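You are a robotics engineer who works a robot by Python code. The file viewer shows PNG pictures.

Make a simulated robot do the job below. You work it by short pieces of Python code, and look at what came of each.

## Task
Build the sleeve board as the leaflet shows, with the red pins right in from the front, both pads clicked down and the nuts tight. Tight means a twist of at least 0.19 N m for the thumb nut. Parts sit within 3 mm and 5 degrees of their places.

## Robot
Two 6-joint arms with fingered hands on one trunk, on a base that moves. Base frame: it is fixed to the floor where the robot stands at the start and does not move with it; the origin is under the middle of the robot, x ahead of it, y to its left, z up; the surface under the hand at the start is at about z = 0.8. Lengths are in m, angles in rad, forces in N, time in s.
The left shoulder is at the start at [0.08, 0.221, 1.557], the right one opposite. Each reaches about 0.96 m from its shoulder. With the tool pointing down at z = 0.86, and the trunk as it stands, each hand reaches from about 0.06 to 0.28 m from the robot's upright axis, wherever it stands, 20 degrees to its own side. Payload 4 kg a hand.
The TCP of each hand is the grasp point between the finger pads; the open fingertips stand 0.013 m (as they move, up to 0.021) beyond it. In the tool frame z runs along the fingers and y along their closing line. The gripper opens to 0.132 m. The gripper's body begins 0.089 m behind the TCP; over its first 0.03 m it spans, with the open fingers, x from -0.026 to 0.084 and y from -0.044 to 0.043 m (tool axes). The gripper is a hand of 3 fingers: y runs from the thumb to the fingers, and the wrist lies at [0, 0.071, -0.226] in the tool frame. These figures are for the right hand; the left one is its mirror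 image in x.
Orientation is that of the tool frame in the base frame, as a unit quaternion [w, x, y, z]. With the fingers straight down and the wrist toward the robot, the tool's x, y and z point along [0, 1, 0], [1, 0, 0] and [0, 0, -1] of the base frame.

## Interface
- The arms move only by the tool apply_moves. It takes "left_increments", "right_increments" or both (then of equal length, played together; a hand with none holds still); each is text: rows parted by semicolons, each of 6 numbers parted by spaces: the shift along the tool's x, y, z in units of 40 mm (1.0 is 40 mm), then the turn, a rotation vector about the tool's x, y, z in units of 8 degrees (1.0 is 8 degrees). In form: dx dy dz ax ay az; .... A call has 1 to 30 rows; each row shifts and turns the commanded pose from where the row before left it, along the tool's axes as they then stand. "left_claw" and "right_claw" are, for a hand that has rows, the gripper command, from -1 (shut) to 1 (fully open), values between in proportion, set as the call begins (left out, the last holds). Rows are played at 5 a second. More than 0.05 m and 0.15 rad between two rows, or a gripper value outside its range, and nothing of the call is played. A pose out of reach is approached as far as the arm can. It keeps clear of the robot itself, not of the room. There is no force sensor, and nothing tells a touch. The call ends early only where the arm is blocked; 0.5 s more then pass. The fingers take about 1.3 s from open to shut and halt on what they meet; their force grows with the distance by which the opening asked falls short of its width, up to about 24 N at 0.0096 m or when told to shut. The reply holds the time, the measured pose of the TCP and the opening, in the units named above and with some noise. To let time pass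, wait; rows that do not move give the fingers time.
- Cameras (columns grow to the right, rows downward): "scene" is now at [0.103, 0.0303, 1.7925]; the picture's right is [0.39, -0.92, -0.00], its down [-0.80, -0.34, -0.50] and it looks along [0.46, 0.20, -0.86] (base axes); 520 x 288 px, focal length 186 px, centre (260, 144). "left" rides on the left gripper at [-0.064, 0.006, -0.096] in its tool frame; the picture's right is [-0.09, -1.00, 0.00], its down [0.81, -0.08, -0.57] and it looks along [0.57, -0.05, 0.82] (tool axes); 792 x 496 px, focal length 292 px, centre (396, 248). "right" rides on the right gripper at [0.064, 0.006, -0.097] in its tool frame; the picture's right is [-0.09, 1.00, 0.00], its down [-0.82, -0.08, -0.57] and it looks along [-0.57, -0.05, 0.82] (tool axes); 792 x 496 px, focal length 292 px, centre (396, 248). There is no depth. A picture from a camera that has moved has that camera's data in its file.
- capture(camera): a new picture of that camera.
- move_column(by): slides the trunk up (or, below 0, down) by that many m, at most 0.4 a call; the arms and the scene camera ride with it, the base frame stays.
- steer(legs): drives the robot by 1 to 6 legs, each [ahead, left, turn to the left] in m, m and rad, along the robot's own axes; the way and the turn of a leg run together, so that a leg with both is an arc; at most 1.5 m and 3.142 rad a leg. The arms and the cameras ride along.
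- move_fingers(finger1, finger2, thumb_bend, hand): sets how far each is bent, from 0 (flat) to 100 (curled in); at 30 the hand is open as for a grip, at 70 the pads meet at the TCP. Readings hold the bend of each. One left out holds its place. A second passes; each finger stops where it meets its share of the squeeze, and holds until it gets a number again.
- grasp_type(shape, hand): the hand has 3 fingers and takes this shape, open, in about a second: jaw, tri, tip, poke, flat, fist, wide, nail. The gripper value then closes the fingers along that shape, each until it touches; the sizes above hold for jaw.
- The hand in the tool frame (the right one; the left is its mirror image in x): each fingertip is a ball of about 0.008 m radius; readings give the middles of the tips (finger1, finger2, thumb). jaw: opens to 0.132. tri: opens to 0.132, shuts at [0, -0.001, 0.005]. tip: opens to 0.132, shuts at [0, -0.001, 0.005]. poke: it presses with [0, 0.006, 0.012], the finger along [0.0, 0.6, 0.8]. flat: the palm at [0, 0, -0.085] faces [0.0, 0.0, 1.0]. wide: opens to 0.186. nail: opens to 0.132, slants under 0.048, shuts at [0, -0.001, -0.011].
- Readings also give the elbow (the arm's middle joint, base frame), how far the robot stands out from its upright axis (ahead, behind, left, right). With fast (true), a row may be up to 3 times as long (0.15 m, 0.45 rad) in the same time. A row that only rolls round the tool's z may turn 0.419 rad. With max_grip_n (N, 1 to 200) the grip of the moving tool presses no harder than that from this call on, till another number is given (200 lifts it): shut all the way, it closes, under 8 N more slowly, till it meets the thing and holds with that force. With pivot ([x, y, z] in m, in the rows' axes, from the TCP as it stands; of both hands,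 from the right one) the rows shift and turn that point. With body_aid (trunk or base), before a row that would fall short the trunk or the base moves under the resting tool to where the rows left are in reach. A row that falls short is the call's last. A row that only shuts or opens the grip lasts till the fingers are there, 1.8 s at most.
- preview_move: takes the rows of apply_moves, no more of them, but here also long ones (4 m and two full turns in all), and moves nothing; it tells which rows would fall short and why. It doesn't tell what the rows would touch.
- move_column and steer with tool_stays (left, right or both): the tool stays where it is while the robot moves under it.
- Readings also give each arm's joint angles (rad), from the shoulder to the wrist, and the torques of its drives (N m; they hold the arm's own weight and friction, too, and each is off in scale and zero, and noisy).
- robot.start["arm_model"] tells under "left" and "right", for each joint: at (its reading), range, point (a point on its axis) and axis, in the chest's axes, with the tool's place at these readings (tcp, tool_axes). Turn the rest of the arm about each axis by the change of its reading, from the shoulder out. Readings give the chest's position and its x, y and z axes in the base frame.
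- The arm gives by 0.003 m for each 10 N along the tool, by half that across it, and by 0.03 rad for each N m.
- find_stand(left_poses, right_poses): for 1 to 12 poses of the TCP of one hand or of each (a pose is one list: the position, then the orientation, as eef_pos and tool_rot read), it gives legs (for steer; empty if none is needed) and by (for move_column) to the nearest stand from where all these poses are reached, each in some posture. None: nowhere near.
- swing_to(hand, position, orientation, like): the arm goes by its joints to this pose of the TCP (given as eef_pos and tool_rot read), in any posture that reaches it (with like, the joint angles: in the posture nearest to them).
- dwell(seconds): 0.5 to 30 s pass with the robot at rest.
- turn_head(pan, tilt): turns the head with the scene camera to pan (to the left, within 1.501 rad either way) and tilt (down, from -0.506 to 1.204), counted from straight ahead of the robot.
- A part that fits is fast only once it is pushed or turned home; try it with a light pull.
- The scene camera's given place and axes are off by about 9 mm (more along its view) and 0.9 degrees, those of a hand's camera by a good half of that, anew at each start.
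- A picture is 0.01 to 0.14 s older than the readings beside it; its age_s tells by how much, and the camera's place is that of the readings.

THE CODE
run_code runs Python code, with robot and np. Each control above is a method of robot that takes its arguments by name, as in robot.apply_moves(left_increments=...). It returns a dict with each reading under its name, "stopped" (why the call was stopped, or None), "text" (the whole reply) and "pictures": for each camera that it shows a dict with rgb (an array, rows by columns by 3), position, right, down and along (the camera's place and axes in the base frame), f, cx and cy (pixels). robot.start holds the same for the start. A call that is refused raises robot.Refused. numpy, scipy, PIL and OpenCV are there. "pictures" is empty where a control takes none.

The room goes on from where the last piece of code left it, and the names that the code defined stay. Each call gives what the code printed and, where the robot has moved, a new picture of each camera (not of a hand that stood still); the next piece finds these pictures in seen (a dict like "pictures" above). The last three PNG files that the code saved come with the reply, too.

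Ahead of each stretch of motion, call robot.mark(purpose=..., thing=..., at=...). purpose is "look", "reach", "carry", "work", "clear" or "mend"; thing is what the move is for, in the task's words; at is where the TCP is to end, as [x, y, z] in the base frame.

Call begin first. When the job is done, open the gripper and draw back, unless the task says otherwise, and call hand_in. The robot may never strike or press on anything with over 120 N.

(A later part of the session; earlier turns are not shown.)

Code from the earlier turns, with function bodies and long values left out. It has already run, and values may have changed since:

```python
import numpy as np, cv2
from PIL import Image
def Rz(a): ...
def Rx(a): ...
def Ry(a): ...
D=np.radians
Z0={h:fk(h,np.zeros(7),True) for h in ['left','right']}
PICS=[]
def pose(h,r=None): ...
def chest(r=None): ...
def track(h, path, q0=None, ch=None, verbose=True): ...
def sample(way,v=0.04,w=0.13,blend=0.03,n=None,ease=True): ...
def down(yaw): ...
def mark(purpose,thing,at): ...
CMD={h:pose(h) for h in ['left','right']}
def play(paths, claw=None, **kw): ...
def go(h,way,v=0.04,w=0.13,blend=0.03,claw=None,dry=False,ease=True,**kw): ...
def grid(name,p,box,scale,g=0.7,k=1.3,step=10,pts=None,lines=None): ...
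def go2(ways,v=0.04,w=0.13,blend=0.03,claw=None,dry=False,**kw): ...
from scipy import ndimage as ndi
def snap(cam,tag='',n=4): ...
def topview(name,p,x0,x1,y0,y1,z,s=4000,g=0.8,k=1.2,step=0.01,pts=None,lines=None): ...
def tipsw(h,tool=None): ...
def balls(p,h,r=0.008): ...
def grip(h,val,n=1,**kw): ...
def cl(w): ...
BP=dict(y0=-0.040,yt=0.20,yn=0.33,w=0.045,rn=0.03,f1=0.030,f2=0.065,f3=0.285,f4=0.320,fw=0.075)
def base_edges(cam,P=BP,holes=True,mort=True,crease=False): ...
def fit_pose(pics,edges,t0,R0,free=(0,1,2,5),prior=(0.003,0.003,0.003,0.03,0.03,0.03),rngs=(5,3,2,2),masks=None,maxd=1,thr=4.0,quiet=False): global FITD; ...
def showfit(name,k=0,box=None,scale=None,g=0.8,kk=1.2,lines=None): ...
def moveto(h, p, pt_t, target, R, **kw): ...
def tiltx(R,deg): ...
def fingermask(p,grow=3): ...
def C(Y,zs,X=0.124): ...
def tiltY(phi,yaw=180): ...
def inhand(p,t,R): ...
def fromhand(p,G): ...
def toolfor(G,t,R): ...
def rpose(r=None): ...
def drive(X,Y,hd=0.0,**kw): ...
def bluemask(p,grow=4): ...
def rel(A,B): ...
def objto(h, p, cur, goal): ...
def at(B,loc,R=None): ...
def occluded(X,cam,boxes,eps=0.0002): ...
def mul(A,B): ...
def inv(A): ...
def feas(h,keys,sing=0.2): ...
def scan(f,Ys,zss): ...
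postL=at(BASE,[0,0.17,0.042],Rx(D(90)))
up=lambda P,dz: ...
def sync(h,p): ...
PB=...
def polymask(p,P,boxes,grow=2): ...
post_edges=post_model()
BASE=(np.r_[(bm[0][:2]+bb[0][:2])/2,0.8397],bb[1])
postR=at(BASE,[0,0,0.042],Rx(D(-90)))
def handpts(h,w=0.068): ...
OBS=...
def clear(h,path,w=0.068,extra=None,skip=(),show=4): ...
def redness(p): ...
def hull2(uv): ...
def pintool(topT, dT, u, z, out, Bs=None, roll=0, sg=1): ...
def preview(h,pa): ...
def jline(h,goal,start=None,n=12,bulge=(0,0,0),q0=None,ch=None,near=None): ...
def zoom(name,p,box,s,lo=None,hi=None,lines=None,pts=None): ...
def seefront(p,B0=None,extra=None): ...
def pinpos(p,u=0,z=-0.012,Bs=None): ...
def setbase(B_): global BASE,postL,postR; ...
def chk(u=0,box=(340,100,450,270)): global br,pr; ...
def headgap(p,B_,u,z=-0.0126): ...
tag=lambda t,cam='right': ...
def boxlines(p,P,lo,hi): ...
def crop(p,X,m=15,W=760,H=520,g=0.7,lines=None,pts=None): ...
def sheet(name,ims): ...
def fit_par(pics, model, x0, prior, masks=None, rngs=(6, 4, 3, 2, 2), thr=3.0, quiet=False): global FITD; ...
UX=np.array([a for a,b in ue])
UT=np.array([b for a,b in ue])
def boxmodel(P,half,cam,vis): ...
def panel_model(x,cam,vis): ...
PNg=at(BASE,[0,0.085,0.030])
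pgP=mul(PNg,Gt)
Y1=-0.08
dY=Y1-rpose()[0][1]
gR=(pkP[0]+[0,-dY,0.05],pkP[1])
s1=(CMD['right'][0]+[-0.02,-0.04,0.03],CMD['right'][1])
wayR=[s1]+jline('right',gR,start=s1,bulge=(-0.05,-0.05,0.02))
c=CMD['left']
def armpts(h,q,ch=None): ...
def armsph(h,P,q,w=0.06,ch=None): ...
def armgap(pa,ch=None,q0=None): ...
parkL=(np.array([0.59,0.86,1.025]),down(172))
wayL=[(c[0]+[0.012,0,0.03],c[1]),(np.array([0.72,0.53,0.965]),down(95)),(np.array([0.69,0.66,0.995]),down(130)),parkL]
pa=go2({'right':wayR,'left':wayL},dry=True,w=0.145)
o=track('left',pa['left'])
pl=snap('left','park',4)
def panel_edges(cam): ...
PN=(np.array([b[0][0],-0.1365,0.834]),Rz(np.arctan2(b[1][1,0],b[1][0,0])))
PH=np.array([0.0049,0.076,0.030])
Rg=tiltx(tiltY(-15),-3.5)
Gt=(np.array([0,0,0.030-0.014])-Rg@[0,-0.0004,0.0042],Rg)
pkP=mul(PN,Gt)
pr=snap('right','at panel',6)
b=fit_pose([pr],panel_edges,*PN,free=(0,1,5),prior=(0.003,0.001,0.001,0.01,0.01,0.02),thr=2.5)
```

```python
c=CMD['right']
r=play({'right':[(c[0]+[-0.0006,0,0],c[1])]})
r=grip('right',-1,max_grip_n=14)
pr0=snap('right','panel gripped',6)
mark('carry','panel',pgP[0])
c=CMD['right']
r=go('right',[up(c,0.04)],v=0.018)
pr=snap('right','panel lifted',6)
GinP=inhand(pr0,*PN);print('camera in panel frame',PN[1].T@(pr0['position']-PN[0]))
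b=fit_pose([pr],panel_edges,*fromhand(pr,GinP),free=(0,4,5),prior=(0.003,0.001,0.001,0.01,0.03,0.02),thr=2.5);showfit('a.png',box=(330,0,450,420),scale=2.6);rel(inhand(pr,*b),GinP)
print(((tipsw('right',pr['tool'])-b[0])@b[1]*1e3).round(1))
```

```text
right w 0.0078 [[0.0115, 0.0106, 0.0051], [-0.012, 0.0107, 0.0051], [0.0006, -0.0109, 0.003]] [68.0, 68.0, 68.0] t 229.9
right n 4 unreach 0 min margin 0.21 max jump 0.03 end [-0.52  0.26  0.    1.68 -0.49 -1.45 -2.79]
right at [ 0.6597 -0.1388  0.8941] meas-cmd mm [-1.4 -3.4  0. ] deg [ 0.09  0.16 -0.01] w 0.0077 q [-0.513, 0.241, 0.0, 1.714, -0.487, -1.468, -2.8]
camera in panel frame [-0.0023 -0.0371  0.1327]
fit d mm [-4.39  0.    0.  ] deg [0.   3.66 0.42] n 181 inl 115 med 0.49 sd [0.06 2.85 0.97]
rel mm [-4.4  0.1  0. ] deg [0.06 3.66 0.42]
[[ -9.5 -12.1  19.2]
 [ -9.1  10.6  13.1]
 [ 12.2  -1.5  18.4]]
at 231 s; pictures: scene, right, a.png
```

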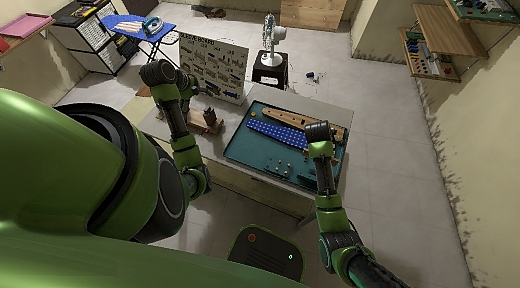

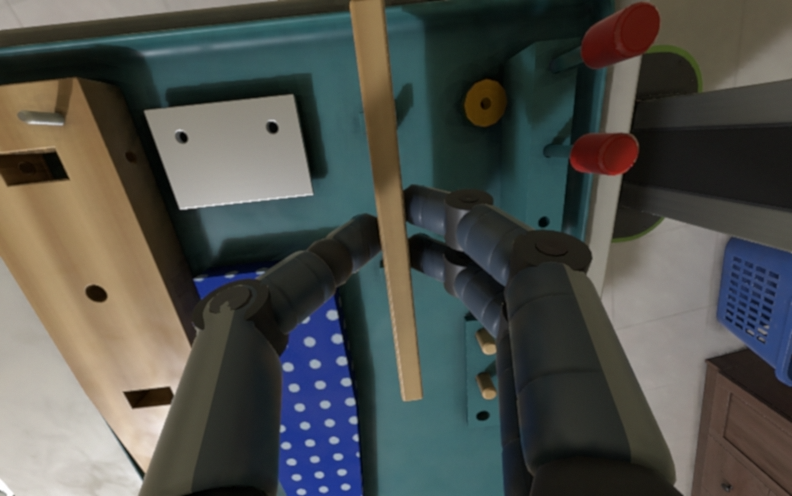

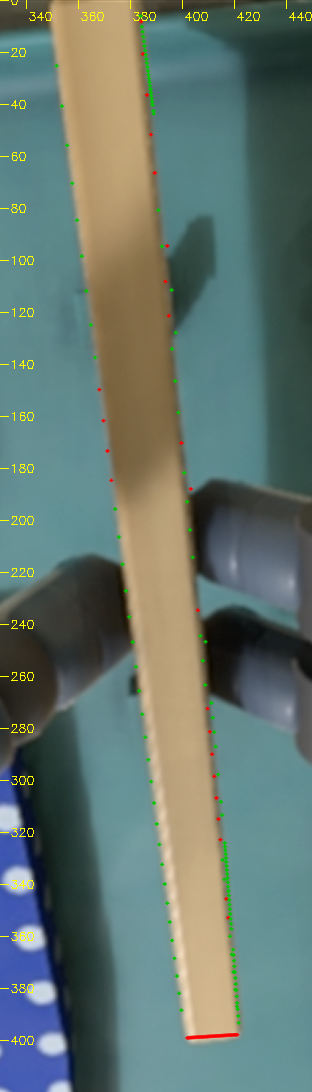

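```python
b=fit_pose([pr],panel_edges,*fromhand(pr,GinP),free=(0,5),prior=(0.003,0.001,0.001,0.01,0.03,0.02),thr=2.5);GinP=inhand(pr,*b)
r=drive(0.12,0.29,0.0)
pr=snap('right','panel near base',6);pl=snap('left','panel near base',6);sync('right',pr);sync('left',pl)
hov=toolfor(GinP,*up(PNg,0.116))
way=[(np.array([0.66,CMD['right'][0][1]+0.02,0.97]),hov[1]),(np.array([0.659,0.33,1.022]),hov[1]),(hov[0]+[0,-0.03,0.014],hov[1]),hov]
pa=sample([CMD['right']]+way);track('right',pa)
pnx=np.array([np.r_[GinP[0]+GinP[1]@[0,y,-0.03+0.005],0.005] for y in np.linspace(-0.071,0.071,20)])
clear('right',pa,w=0.008,extra=pnx,skip=('panel',))
armgap({'right':pa,'left':[CMD['left']]*len(pa)})
```

```text
fit d mm [-2.59  0.    0.  ] deg [0.   0.   0.42] n 109 inl 49 med 0.88 sd [0.08 2.04]
robot [0.1251 0.2851] 0.11 None
left at [0.5945 0.7703 1.0256] meas-cmd mm [-1.7 -4.4  2.1] deg [ 0.38  0.02 -0.2 ] w 0.1569 q [0.719, 0.314, 0.0, 2.051, 0.527, -1.817, 2.564]
right at [0.6609 0.2281 0.8933] meas-cmd mm [-5.2 -5.1 -0.8] deg [ 0.32  0.17 -0.05] w 0.0079 q [-0.513, 0.239, 0.0, 1.714, -0.487, -1.468, -2.8]
right n 11 unreach 0 min margin 0.16 max jump 0.15 end [-0.9   0.86  0.    1.01 -0.64 -1.6  -2.44]
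clear [('ten1', 8, 10.0, 41), ('ten0', 8, 10.0, 22), ('post0', 32, 10.0, 22), ('post1', 32, 10.0, 41)]
arm gap mm [289 281 270 251 232 211 191 163 133 107  95]
at 234 s; pictures: scene, right, left
```

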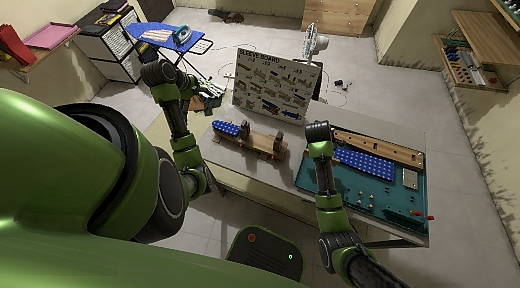

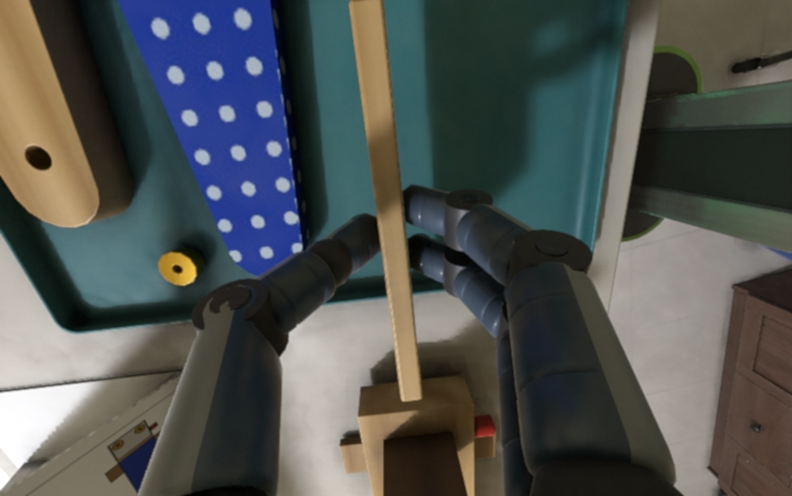

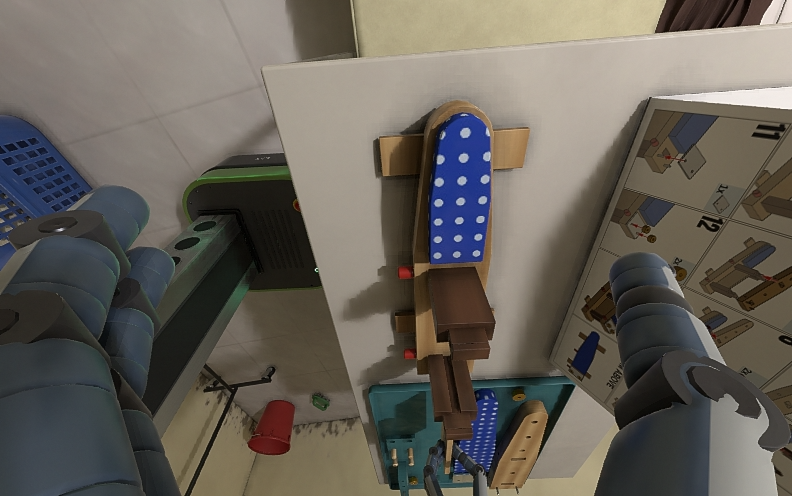

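```python
r=go('right',way)
pr=snap('right','panel above posts',8);pl=snap('left','panel above posts',8)
cur=fromhand(pr,GinP);rel(cur,PNg)
def postlines(p,P): return sum([boxlines(p,P,*b_) for b_ in PB[:4]],[])
grid('a.png',pr,(290,0,510,440),2.4,g=0.6,lines=boxlines(pr,cur,-PH,PH)+postlines(pr,postL)+postlines(pr,postR))
grid('b.png',pl,(400,250,560,496),4.4,g=0.6,lines=boxlines(pl,cur,-PH,PH))
```

```text
right n 11 unreach 0 min margin 0.16 max jump 0.15 end [-0.9   0.86  0.    1.01 -0.64 -1.6  -2.44]
right at [0.6595 0.5116 1.0065] meas-cmd mm [ 0.9  2.  -0.2] deg [-0.1   0.    0.21] w 0.0079 q [-0.909, 0.846, 0.0, 1.042, -0.635, -1.614, -2.45]
rel mm [  1.    1.9 115.8] deg [-0.15  0.04  0.25]
at 237 s; pictures: scene, right, a.png, b.png
```

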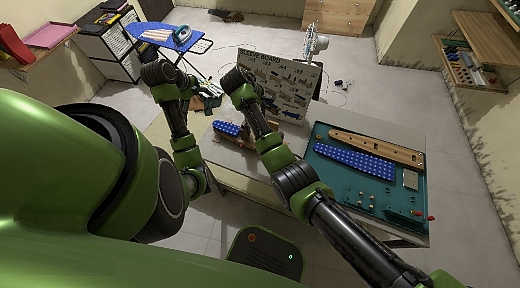

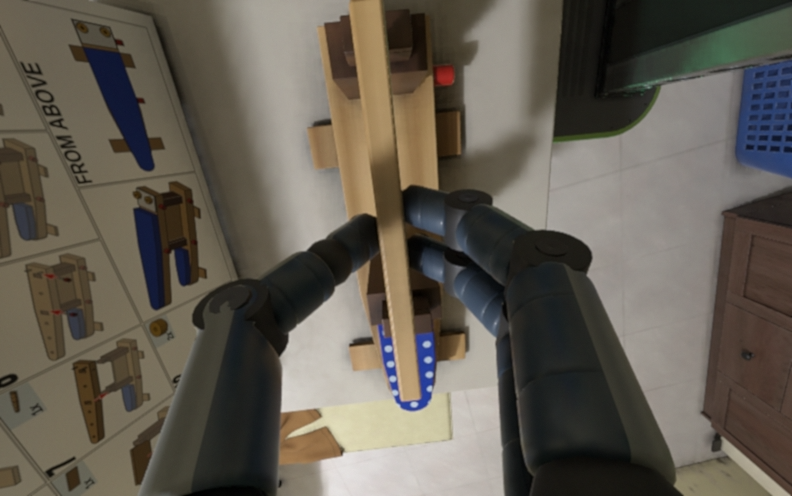

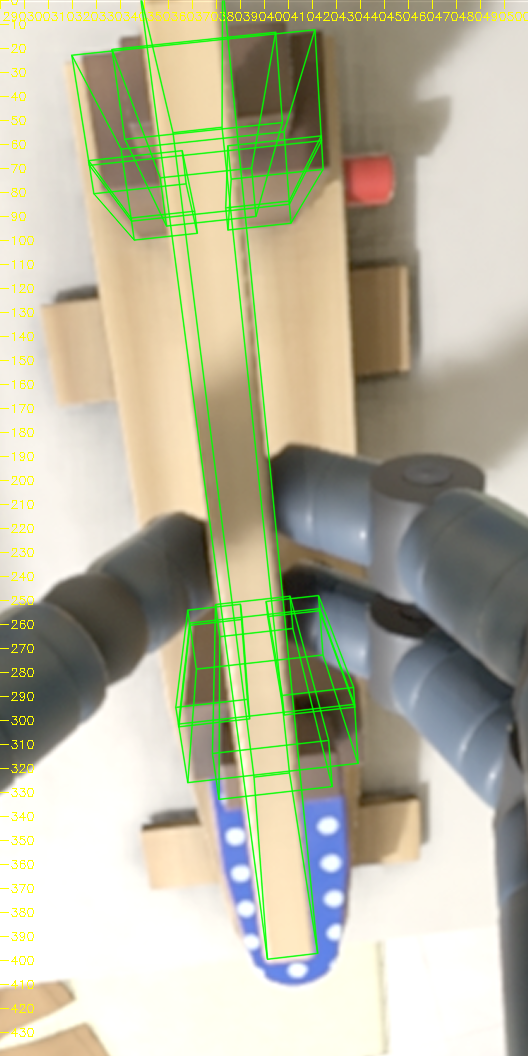

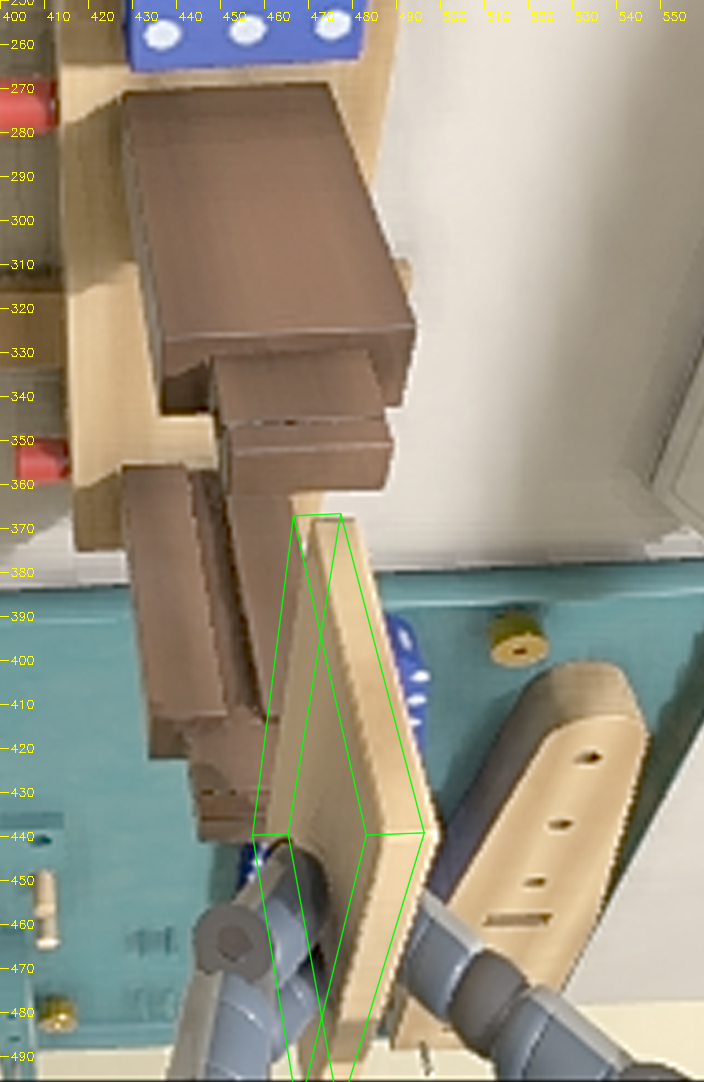

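```python
def xform(e,P): return [(P[0]+P[1]@a,P[1]@t) for a,t in e]
pLl=(np.array([0,0.17,0.042]),Rx(D(90)));pRl=(np.array([0,0,0.042]),Rx(D(-90)))
def postedges_up(P):
    def f(cam):
        return [(a,t) for a,t in xform(post_edges(P[1].T@(cam-P[0])),P) if a[2]>-0.0001]
    return f
def wboxes(P,boxes):
    out=[]
    for lo,hi in boxes:
        a,b_=P[0]+P[1]@np.array(lo),P[0]+P[1]@np.array(hi);out.append((np.minimum(a,b_),np.maximum(a,b_)))
    return out
ABX=wboxes(pLl,PB)+wboxes(pRl,PB)+[(np.array([-0.036,0.206,0]),np.array([0.036,0.345,0.02]))]
def asm_edges(cam):
    e=base_edges(cam,holes=False,mort=False,crease=False)+postedges_up(pLl)(cam)+postedges_up(pRl)(cam)
    o=occluded(np.array([a for a,t in e]),cam,ABX);return [x for x,k in zip(e,o) if not k]
def recam(p,seenP,trueP):
    # move the camera of p so that a thing seen at seenP stands at trueP
    T=mul(trueP,inv(seenP));q=dict(p);q['position']=T[0]+T[1]@p['position']
    for k in ('right','down','along'): q[k]=T[1]@p[k]
    q['tool']=mul(T,p['tool']);return q
cur=fromhand(pr,inhand(pr0,*PN));cur=(cur[0],cur[1])
def bigbox(h,g=0.002): return [(-h-g,h+g)]
mr=fingermask(pr)|bluemask(pr)|polymask(pr,cur,bigbox(PH))|ndi.binary_dilation(redness(pr)>0.3,iterations=3)
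ml=fingermask(pl)|bluemask(pl)|polymask(pl,cur,bigbox(PH))|ndi.binary_dilation(redness(pl)>0.3,iterations=3)
Br=fit_pose([pr],asm_edges,*BASE,free=(0,1,2,5),prior=(0.003,0.003,0.001,1,1,0.01),masks=[mr],thr=2.5);rel(Br,BASE);showfit('a.png')
Bl=fit_pose([pl],asm_edges,*BASE,free=(0,1,2,5),prior=(0.003,0.003,0.001,1,1,0.01),masks=[ml],thr=2.5);rel(Bl,BASE)
pl2=recam(pl,Bl,Br)
for nm,P in (('L',pLl),('R',pRl)):
    b_=fit_pose([pr,pl2],postedges_up((np.zeros(3),np.eye(3))) if False else post_edges,*mul(Br,P),free=(0,1,3,4,5),prior=(0.001,0.001,0.001,0.01,0.01,0.02),masks=[mr|polymask(pr,Br,[((-0.045,-0.04,-0.04),(0.045,0.36,-0.001))],0)&~polymask(pr,mul(Br,P),[((-.03,-.044,-.016),(.03,.044,.016))],0),ml],thr=2.5,rngs=(3,2,2));
    print(nm,'top',(Br[1].T@(b_[0]+b_[1]@(P[1].T@[0,0,0.042])-Br[0])*1e3).round(1))
b=fit_pose([pr,pl2],panel_edges,*cur,free=(0,1,2,3,4,5),prior=(0.003,0.003,0.002,0.02,0.05,0.02),masks=[fingermask(pr),fingermask(pl)],thr=2.5,rngs=(4,3,2,2))
rel(b,at(Br,[0,0.085,0.03]));showfit('b.png',k=1,g=0.6);showfit('c.png',k=0,g=0.6)
```

```text
fit d mm [-2.17 -0.17 -0.43] deg [ 0.    0.   -0.03] n 586 inl 454 med 0.39 sd [0.08 0.11 0.28 0.78]
rel mm [-2.2 -0.1 -0.4] deg [ 0.    0.   -0.03]
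fit d mm [-0.71  0.54  1.1 ] deg [0.   0.   0.02] n 831 inl 624 med 0.32 sd [0.14 0.28 0.31 0.78]
rel mm [-0.7  0.6  1.1] deg [0.   0.   0.02]
fit d mm [-0.22  0.22  0.  ] deg [-0.28  0.28  0.07] n 340 inl 276 med 0.23 sd [0.12 0.21 4.32 2.98 8.52]
L top [ -0.  170.4  84. ]
fit d mm [0.16 0.01 0.  ] deg [ 0.16 -0.12  0.3 ] n 426 inl 313 med 0.3 sd [0.11 0.17 3.38 2.93 6.09]
R top [ 0.1 -0.1 84. ]
fit d mm [-1.78  1.19  1.57] deg [-1.85 -0.46 -0.04] n 284 inl 238 med 0.37 sd [0.12 0.23 0.41 5.65 4.03 2.02]
rel mm [  3.9   3.3 117.8] deg [-2.   -0.4  -0.18]
at 237 s; pictures: a.png, b.png, c.png
```

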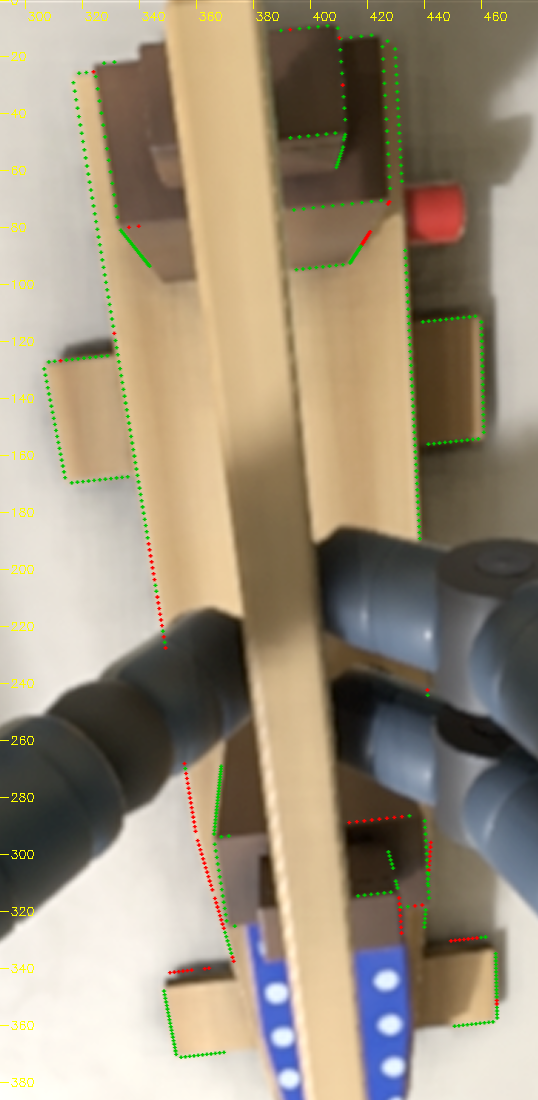

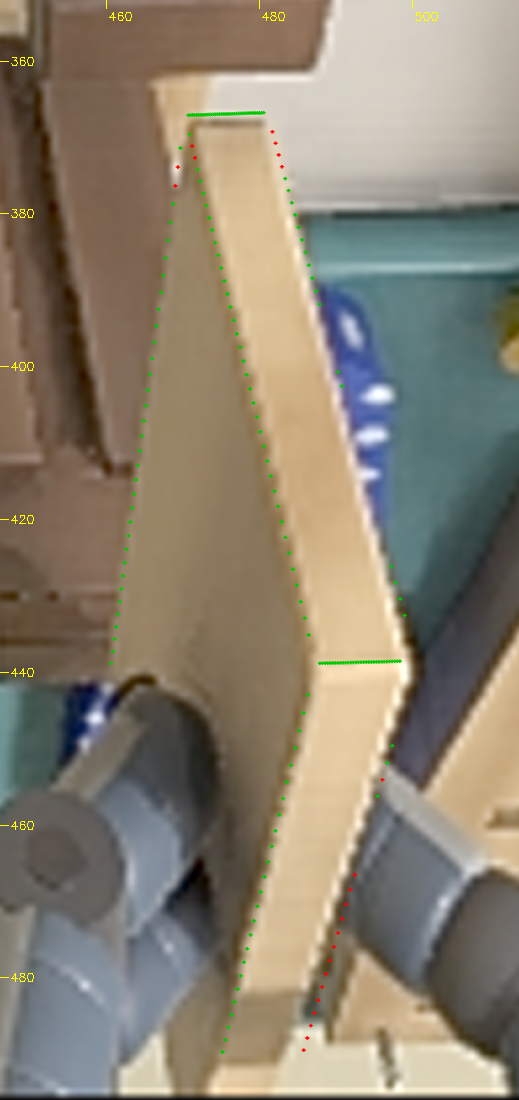

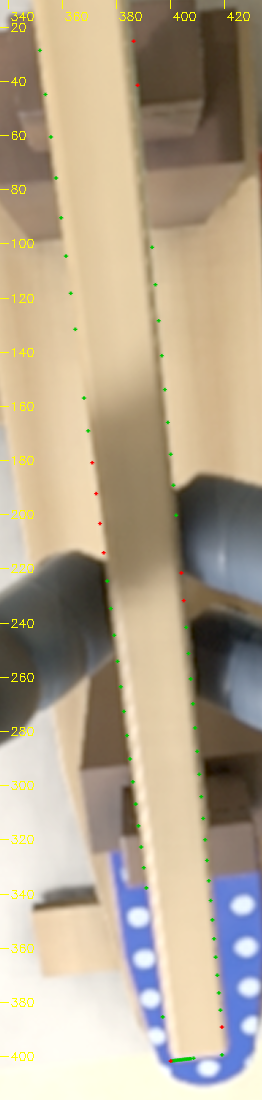

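```python
b=fit_pose([pr,pl2],panel_edges,*cur,free=(0,4,5),prior=(0.003,0.003,0.002,0.02,0.05,0.02),masks=[fingermask(pr),fingermask(pl)],thr=2.5,rngs=(4,3,2,2))
rel(b,at(Br,[0,0.085,0.03]));GinP=inhand(pr,*b)
def seepanel(show=True):
    global pr,pl,pl2,Br,Bl,b
    pr=snap('right','panel',8);pl=snap('left','panel',8);cur=fromhand(pr,GinP)
    mr=fingermask(pr)|bluemask(pr)|polymask(pr,cur,bigbox(PH,0.001))|ndi.binary_dilation(redness(pr)>0.3,iterations=3)
    ml=fingermask(pl)|bluemask(pl)|polymask(pl,cur,bigbox(PH,0.001))|ndi.binary_dilation(redness(pl)>0.3,iterations=3)
    Br=fit_pose([pr],asm_edges,*BASE,free=(0,1,2,5),prior=(0.003,0.003,0.001,1,1,0.01),masks=[mr],thr=2.5,quiet=True);print('Br',end=' ');rel(Br,BASE)
    Bl=fit_pose([pl],asm_edges,*BASE,free=(0,1,2,5),prior=(0.003,0.003,0.001,1,1,0.01),masks=[ml],thr=2.5,quiet=True);print('Bl',end=' ');rel(Bl,BASE)
    pl2=recam(pl,Bl,Br)
    b=fit_pose([pr,pl2],panel_edges,*cur,free=(0,4,5),prior=(0.002,0.003,0.002,0.02,0.02,0.01),masks=[fingermask(pr),fingermask(pl)|polymask(pl2,mul(Br,pLl),PB,1)],thr=2.5,rngs=(3,2,2))
    for y in (-0.076,0.076): print('corner',(Br[1].T@(at(b,[0,y,-0.03])[0]-Br[0])*1e3-[0,85,84]).round(1),end=' ')
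    rel(b,at(Br,[0,0.085,0.03]))
    if show:
        grid('b.png',pl2,(400,280,530,470),6,g=0.6,lines=boxlines(pl2,b,-PH,PH)[4:]);grid('a.png',pr,(300,0,500,440),2.4,g=0.6,lines=boxlines(pr,b,-PH,PH))
goal=at((np.r_[Br[0][:2],0.8397],Br[1]),[0,0.085,0.03+0.084+0.019])
tgt=objto('right',pr,b,goal);c=CMD['right']
r=go('right',[(np.r_[tgt[0][:2],c[0][2]-0.002],tgt[1]),tgt],v=0.005,blend=0.002)
seepanel()
```

```text
fit d mm [-1.5  0.   0. ] deg [ 0.   -1.    0.03] n 303 inl 228 med 0.43 sd [0.11 3.66 1.77]
rel mm [  4.2   2.1 116.2] deg [-0.16 -0.96 -0.11]
right n 5 unreach 0 min margin 0.40 max jump 0.01 end [-0.9   0.83  0.    1.03 -0.62 -1.59 -2.44]
right at [0.6547 0.5085 0.9923] meas-cmd mm [-0.1  1.  -1.6] deg [ 0.01 -0.17  0.09] w 0.0079 q [-0.906, 0.82, 0.0, 1.052, -0.621, -1.606, -2.443]
Br rel mm [-2.3  0.  -1. ] deg [0. 0. 0.]
Bl rel mm [-0.6  0.4  0.6] deg [ 0.  0. -0.]
fit d mm [0.05 0.   0.  ] deg [ 0.   -0.04 -0.03] n 333 inl 218 med 0.47 sd [0.11 3.81 1.5 ]
corner [ -0.4 -77.1  18.4] corner [-0.  74.9 19. ] rel mm [ -0.4  -1.2 102.7] deg [ 0.22 -0.37 -0.12]
at 238 s; pictures: scene, right, b.png, a.png
```

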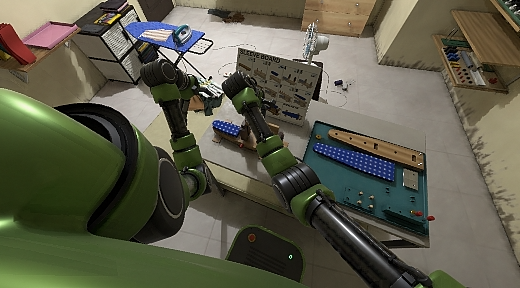

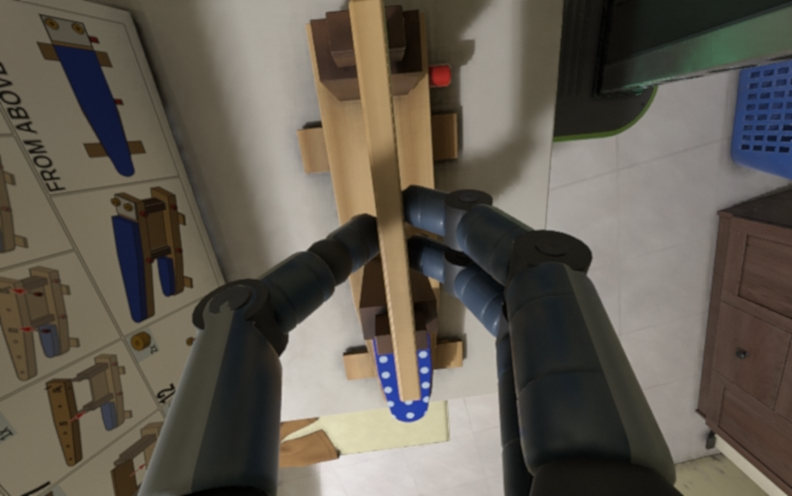

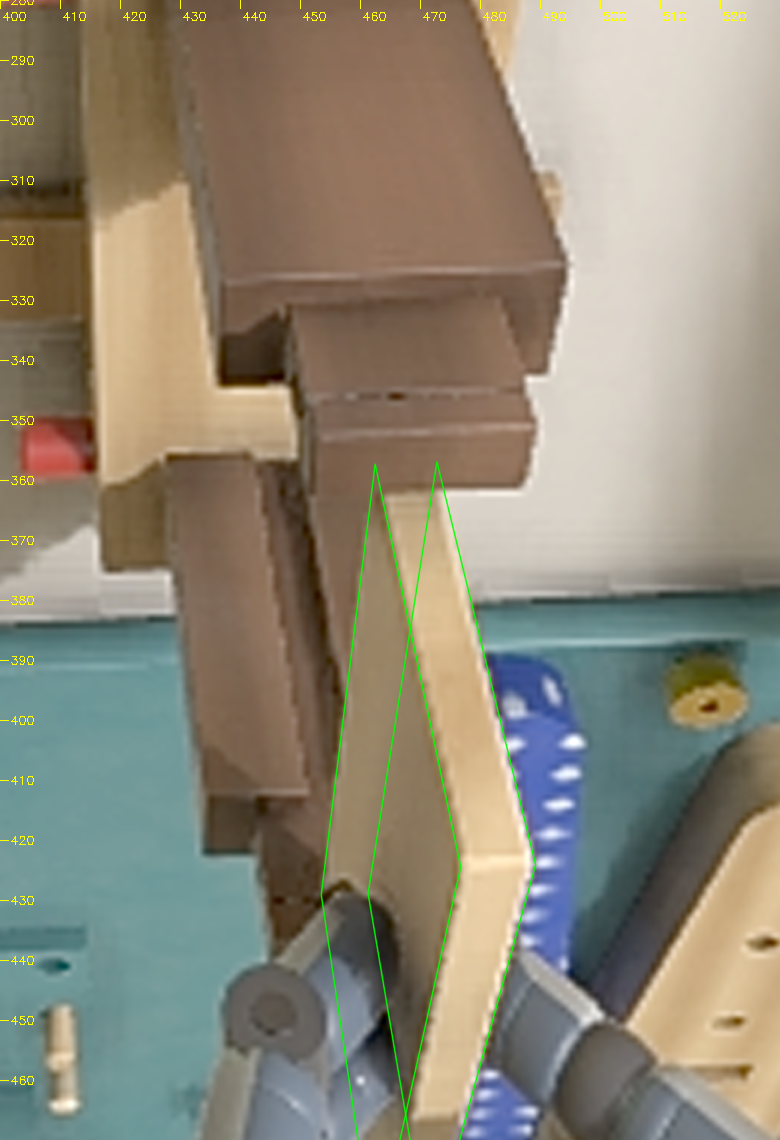

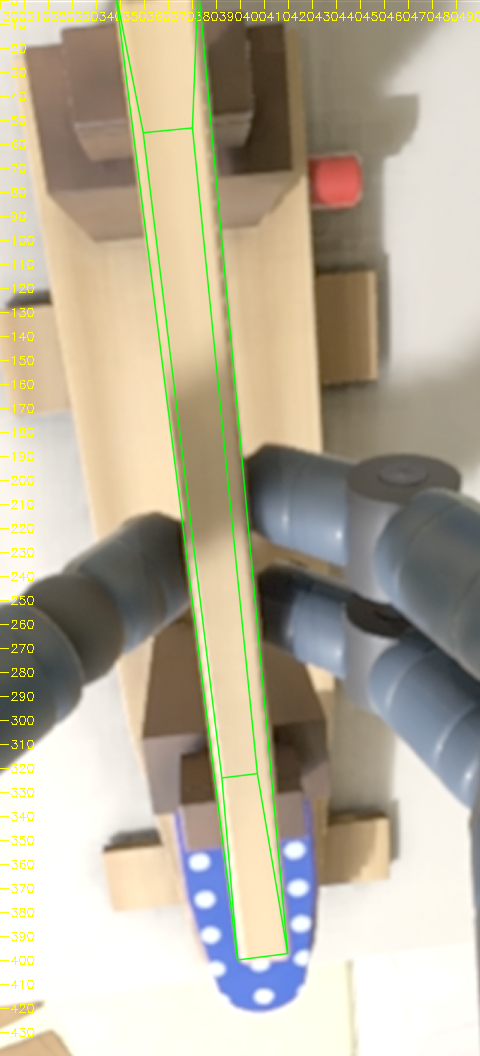

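```python
c=CMD['right'];d=np.array([0.0002,0.0008,0])
r=go('right',[(c[0]+d+[0,0,-0.008],c[1]),(c[0]+d+[0,0,-0.0245],c[1])],v=0.006,blend=0.003)
seepanel()
```

```text
right n 6 unreach 0 min margin 0.42 max jump 0.03 end [-0.9   0.82  0.    0.97 -0.62 -1.54 -2.4 ]
right at [0.6557 0.5087 0.9699] meas-cmd mm [0.7 0.5 0.5] deg [-0.01 -0.33  0.11] w 0.0079 q [-0.908, 0.808, 0.0, 1.007, -0.623, -1.557, -2.409]
Br rel mm [-1.1 -0.4  0.3] deg [ 0.    0.   -0.01]
Bl rel mm [-0.7  0.1  0.3] deg [ 0.    0.   -0.03]
fit d mm [0.27 0.   0.  ] deg [ 0.   -0.82 -0.01] n 252 inl 141 med 0.63 sd [0.15 5.08 1.72]
corner [ -0.2 -76.6  -5.4] corner [ 0.1 75.4 -5. ] rel mm [-0.7 -0.7 78.8] deg [ 0.17 -1.16 -0.09]
at 240 s; pictures: scene, right, b.png, a.png
```

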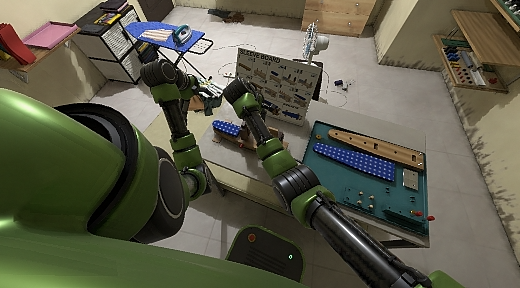

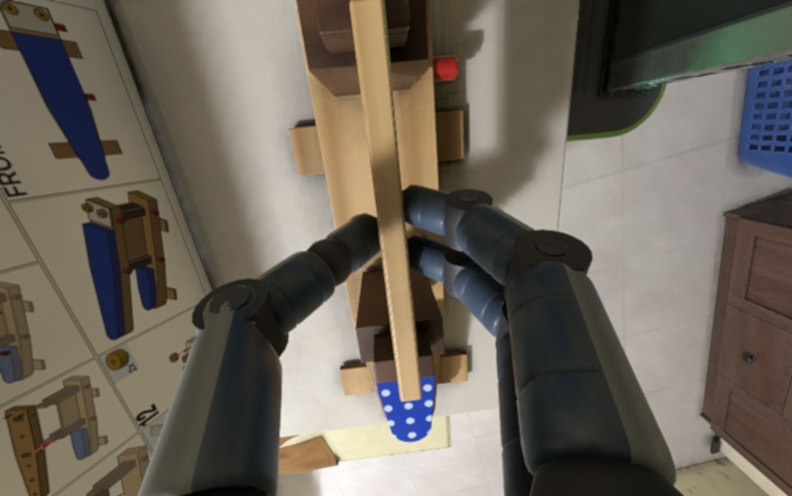

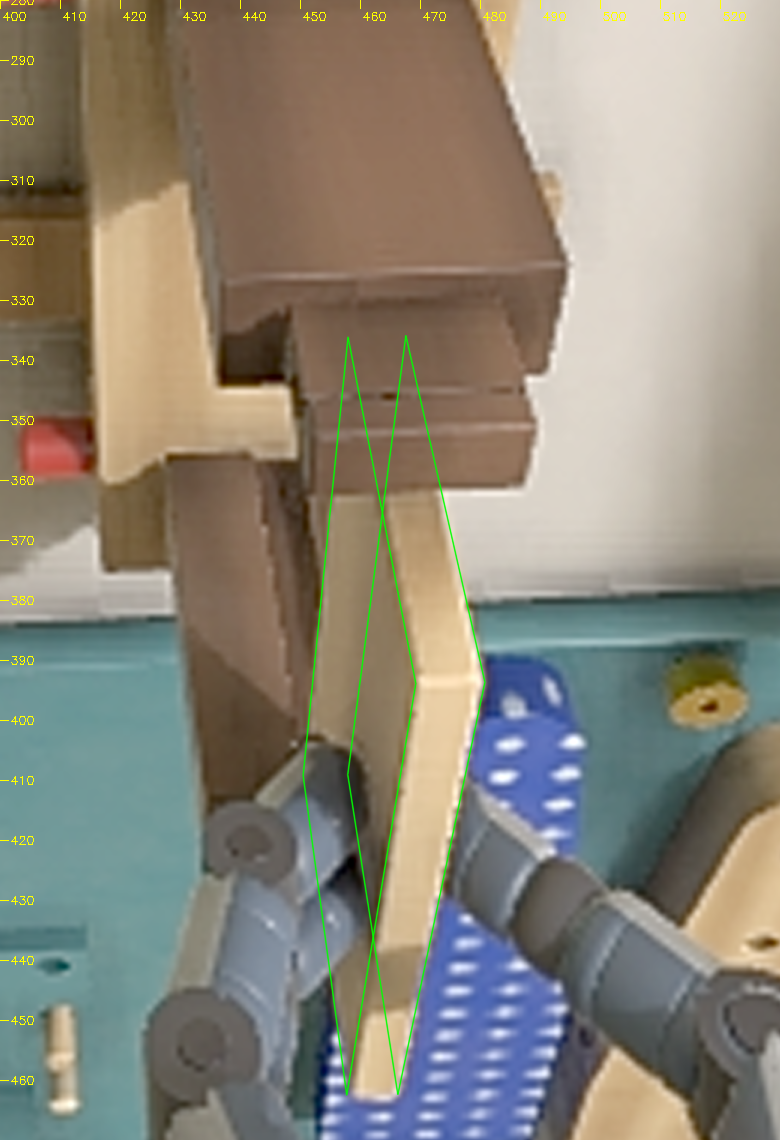

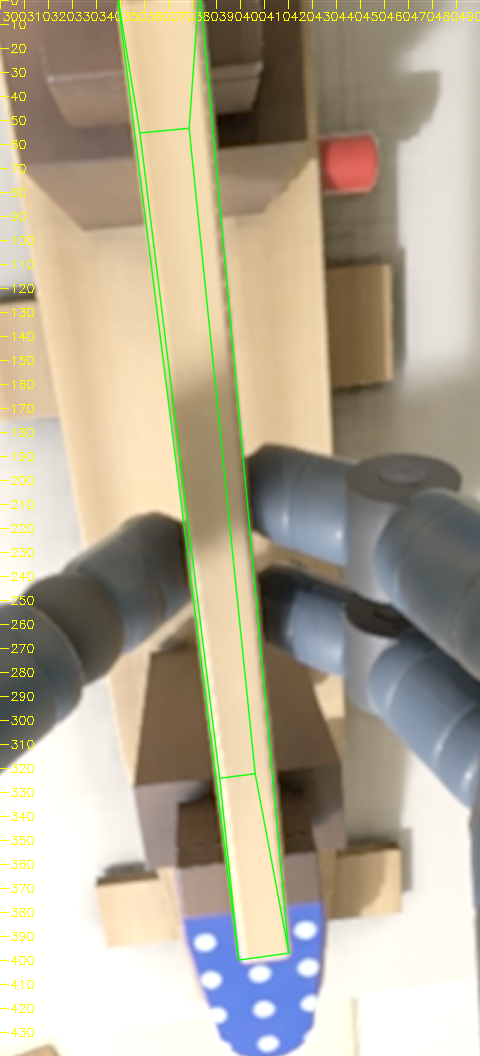

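```python
c=CMD['right'];d=np.array([0.0001,0.0005,0])
r=go('right',[(c[0]+d+[0,0,-0.040],c[1])],v=0.012)
dz=pose('right')[0][2]-CMD['right'][0][2]
if dz<0.003:
    c=CMD['right'];r=go('right',[(c[0]+[0,0,-0.039-0.003],c[1])],v=0.010)
seepanel()
```

```text
right n 5 unreach 0 min margin 0.47 max jump 0.04 end [-0.9   0.82  0.    0.87 -0.62 -1.45 -2.34]
right at [0.6555 0.5099 0.9288] meas-cmd mm [ 0.4  1.2 -0.6] deg [-0.08 -0.24  0.1 ] w 0.0079 q [-0.908, 0.803, 0.0, 0.899, -0.627, -1.47, -2.342]
right n 6 unreach 0 min margin 0.56 max jump 0.04 end [-0.9   0.83  0.    0.73 -0.64 -1.35 -2.26]
right at [0.6562 0.5096 0.8884] meas-cmd mm [1.1 0.9 1. ] deg [-0.08 -0.24  0.1 ] w 0.008 q [-0.906, 0.817, 0.0, 0.756, -0.637, -1.363, -2.267]
Br rel mm [-2.4 -0.5 -1.4] deg [ 0.    0.   -0.16]
Bl rel mm [-2.6  0.6 -0.7] deg [ 0.    0.   -0.27]
fit d mm [0.33 0.   0.  ] deg [ 0.   -0.24  0.12] n 181 inl 130 med 0.32 sd [ 0.46 15.64  1.67]
corner [  1.3 -75.6 -84.5] corner [  0.9  76.4 -84.2] rel mm [ 0.8  0.3 -0.3] deg [ 0.13 -0.53  0.16]
at 243 s; pictures: scene, right, b.png, a.png
```

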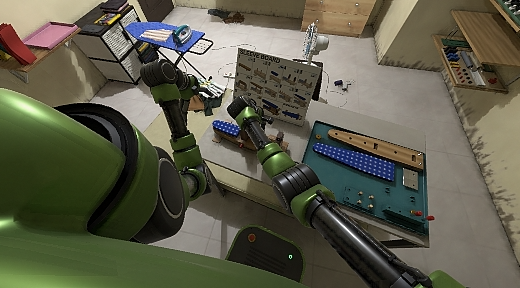

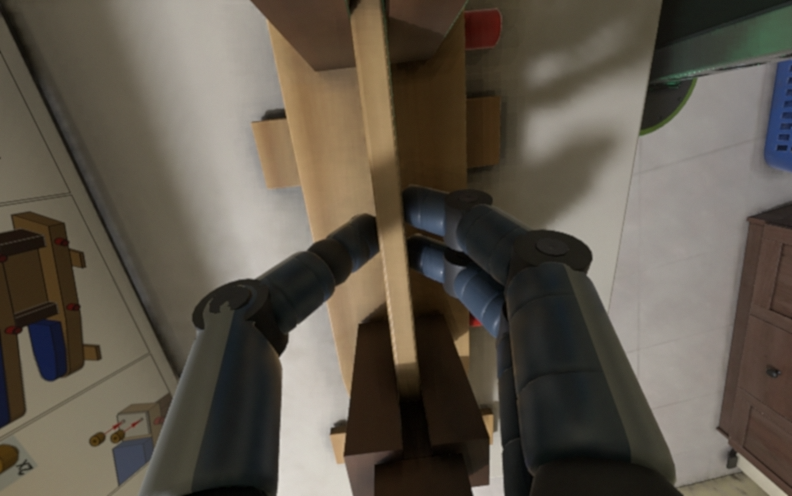

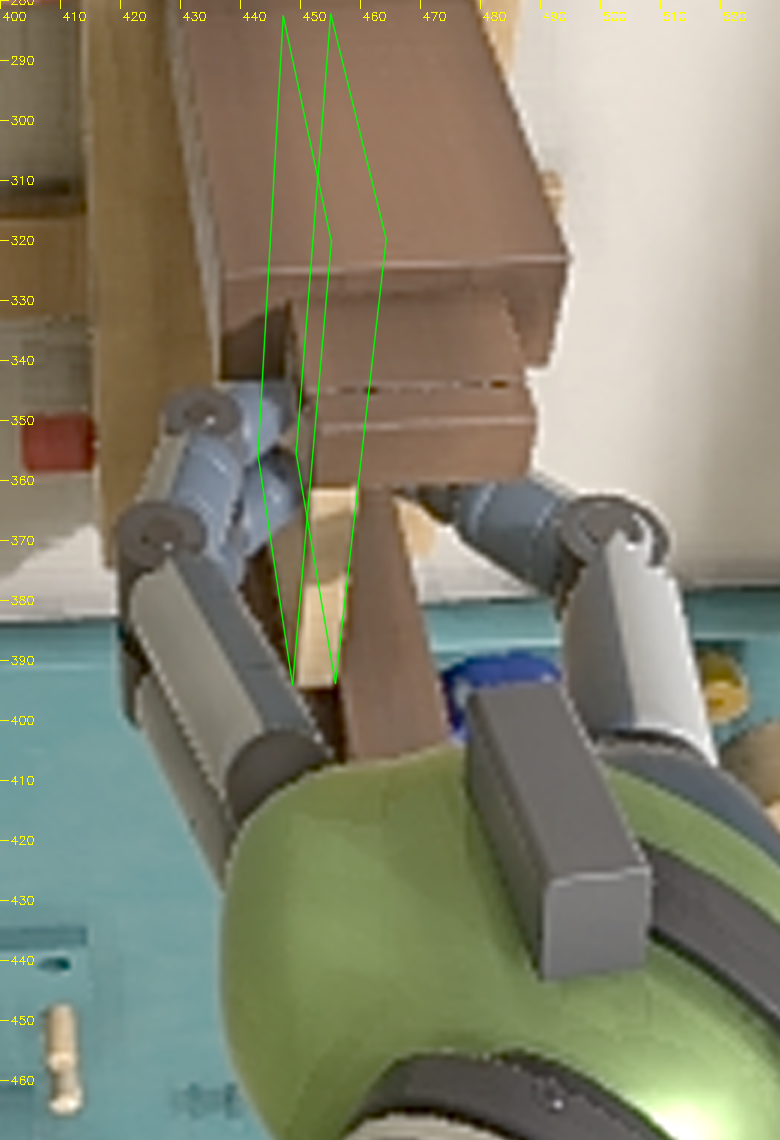

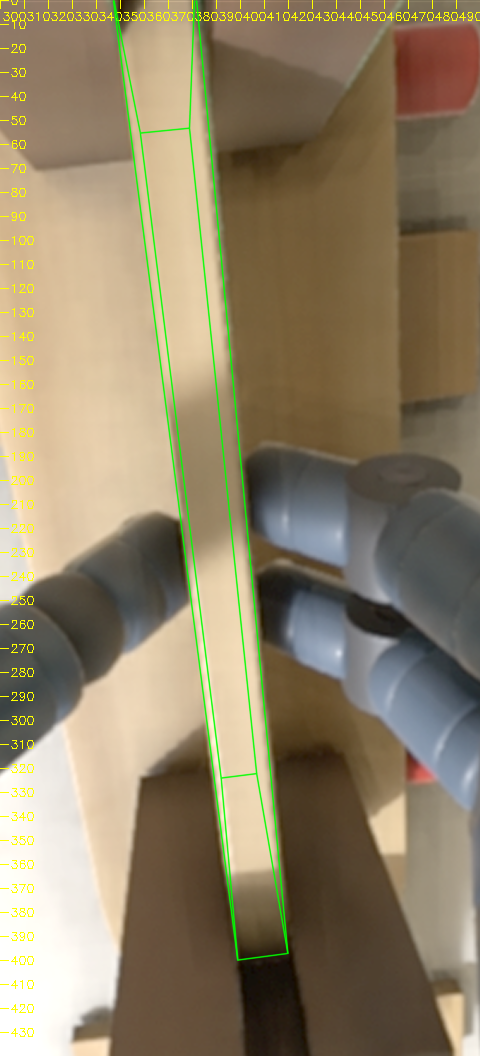

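```python
print(BP)
tp_=[tag('pre panel'),tag('park','left'),tag('pre post B'),tag('panel lifted'),tag('panel near base'),PICS[8],PICS[0],PICS[55]]
ims=[]
for p in tp_[:4]+tp_[5:7]:
    im=topview(None,p,0.79,0.92,-0.25,0.25,0.834,s=3000,step=0.02,g=0.7);ims.append(im)
Image.fromarray(np.vstack(ims[:3])).save('a.png');Image.fromarray(np.vstack(ims[3:])).save('b.png')
```

```text
{'y0': -0.04, 'yt': 0.2, 'yn': 0.33, 'w': 0.045, 'rn': 0.03, 'f1': 0.03, 'f2': 0.07, 'f3': 0.29, 'f4': 0.33, 'fw': 0.075}
at 243 s; pictures: a.png, b.png
```

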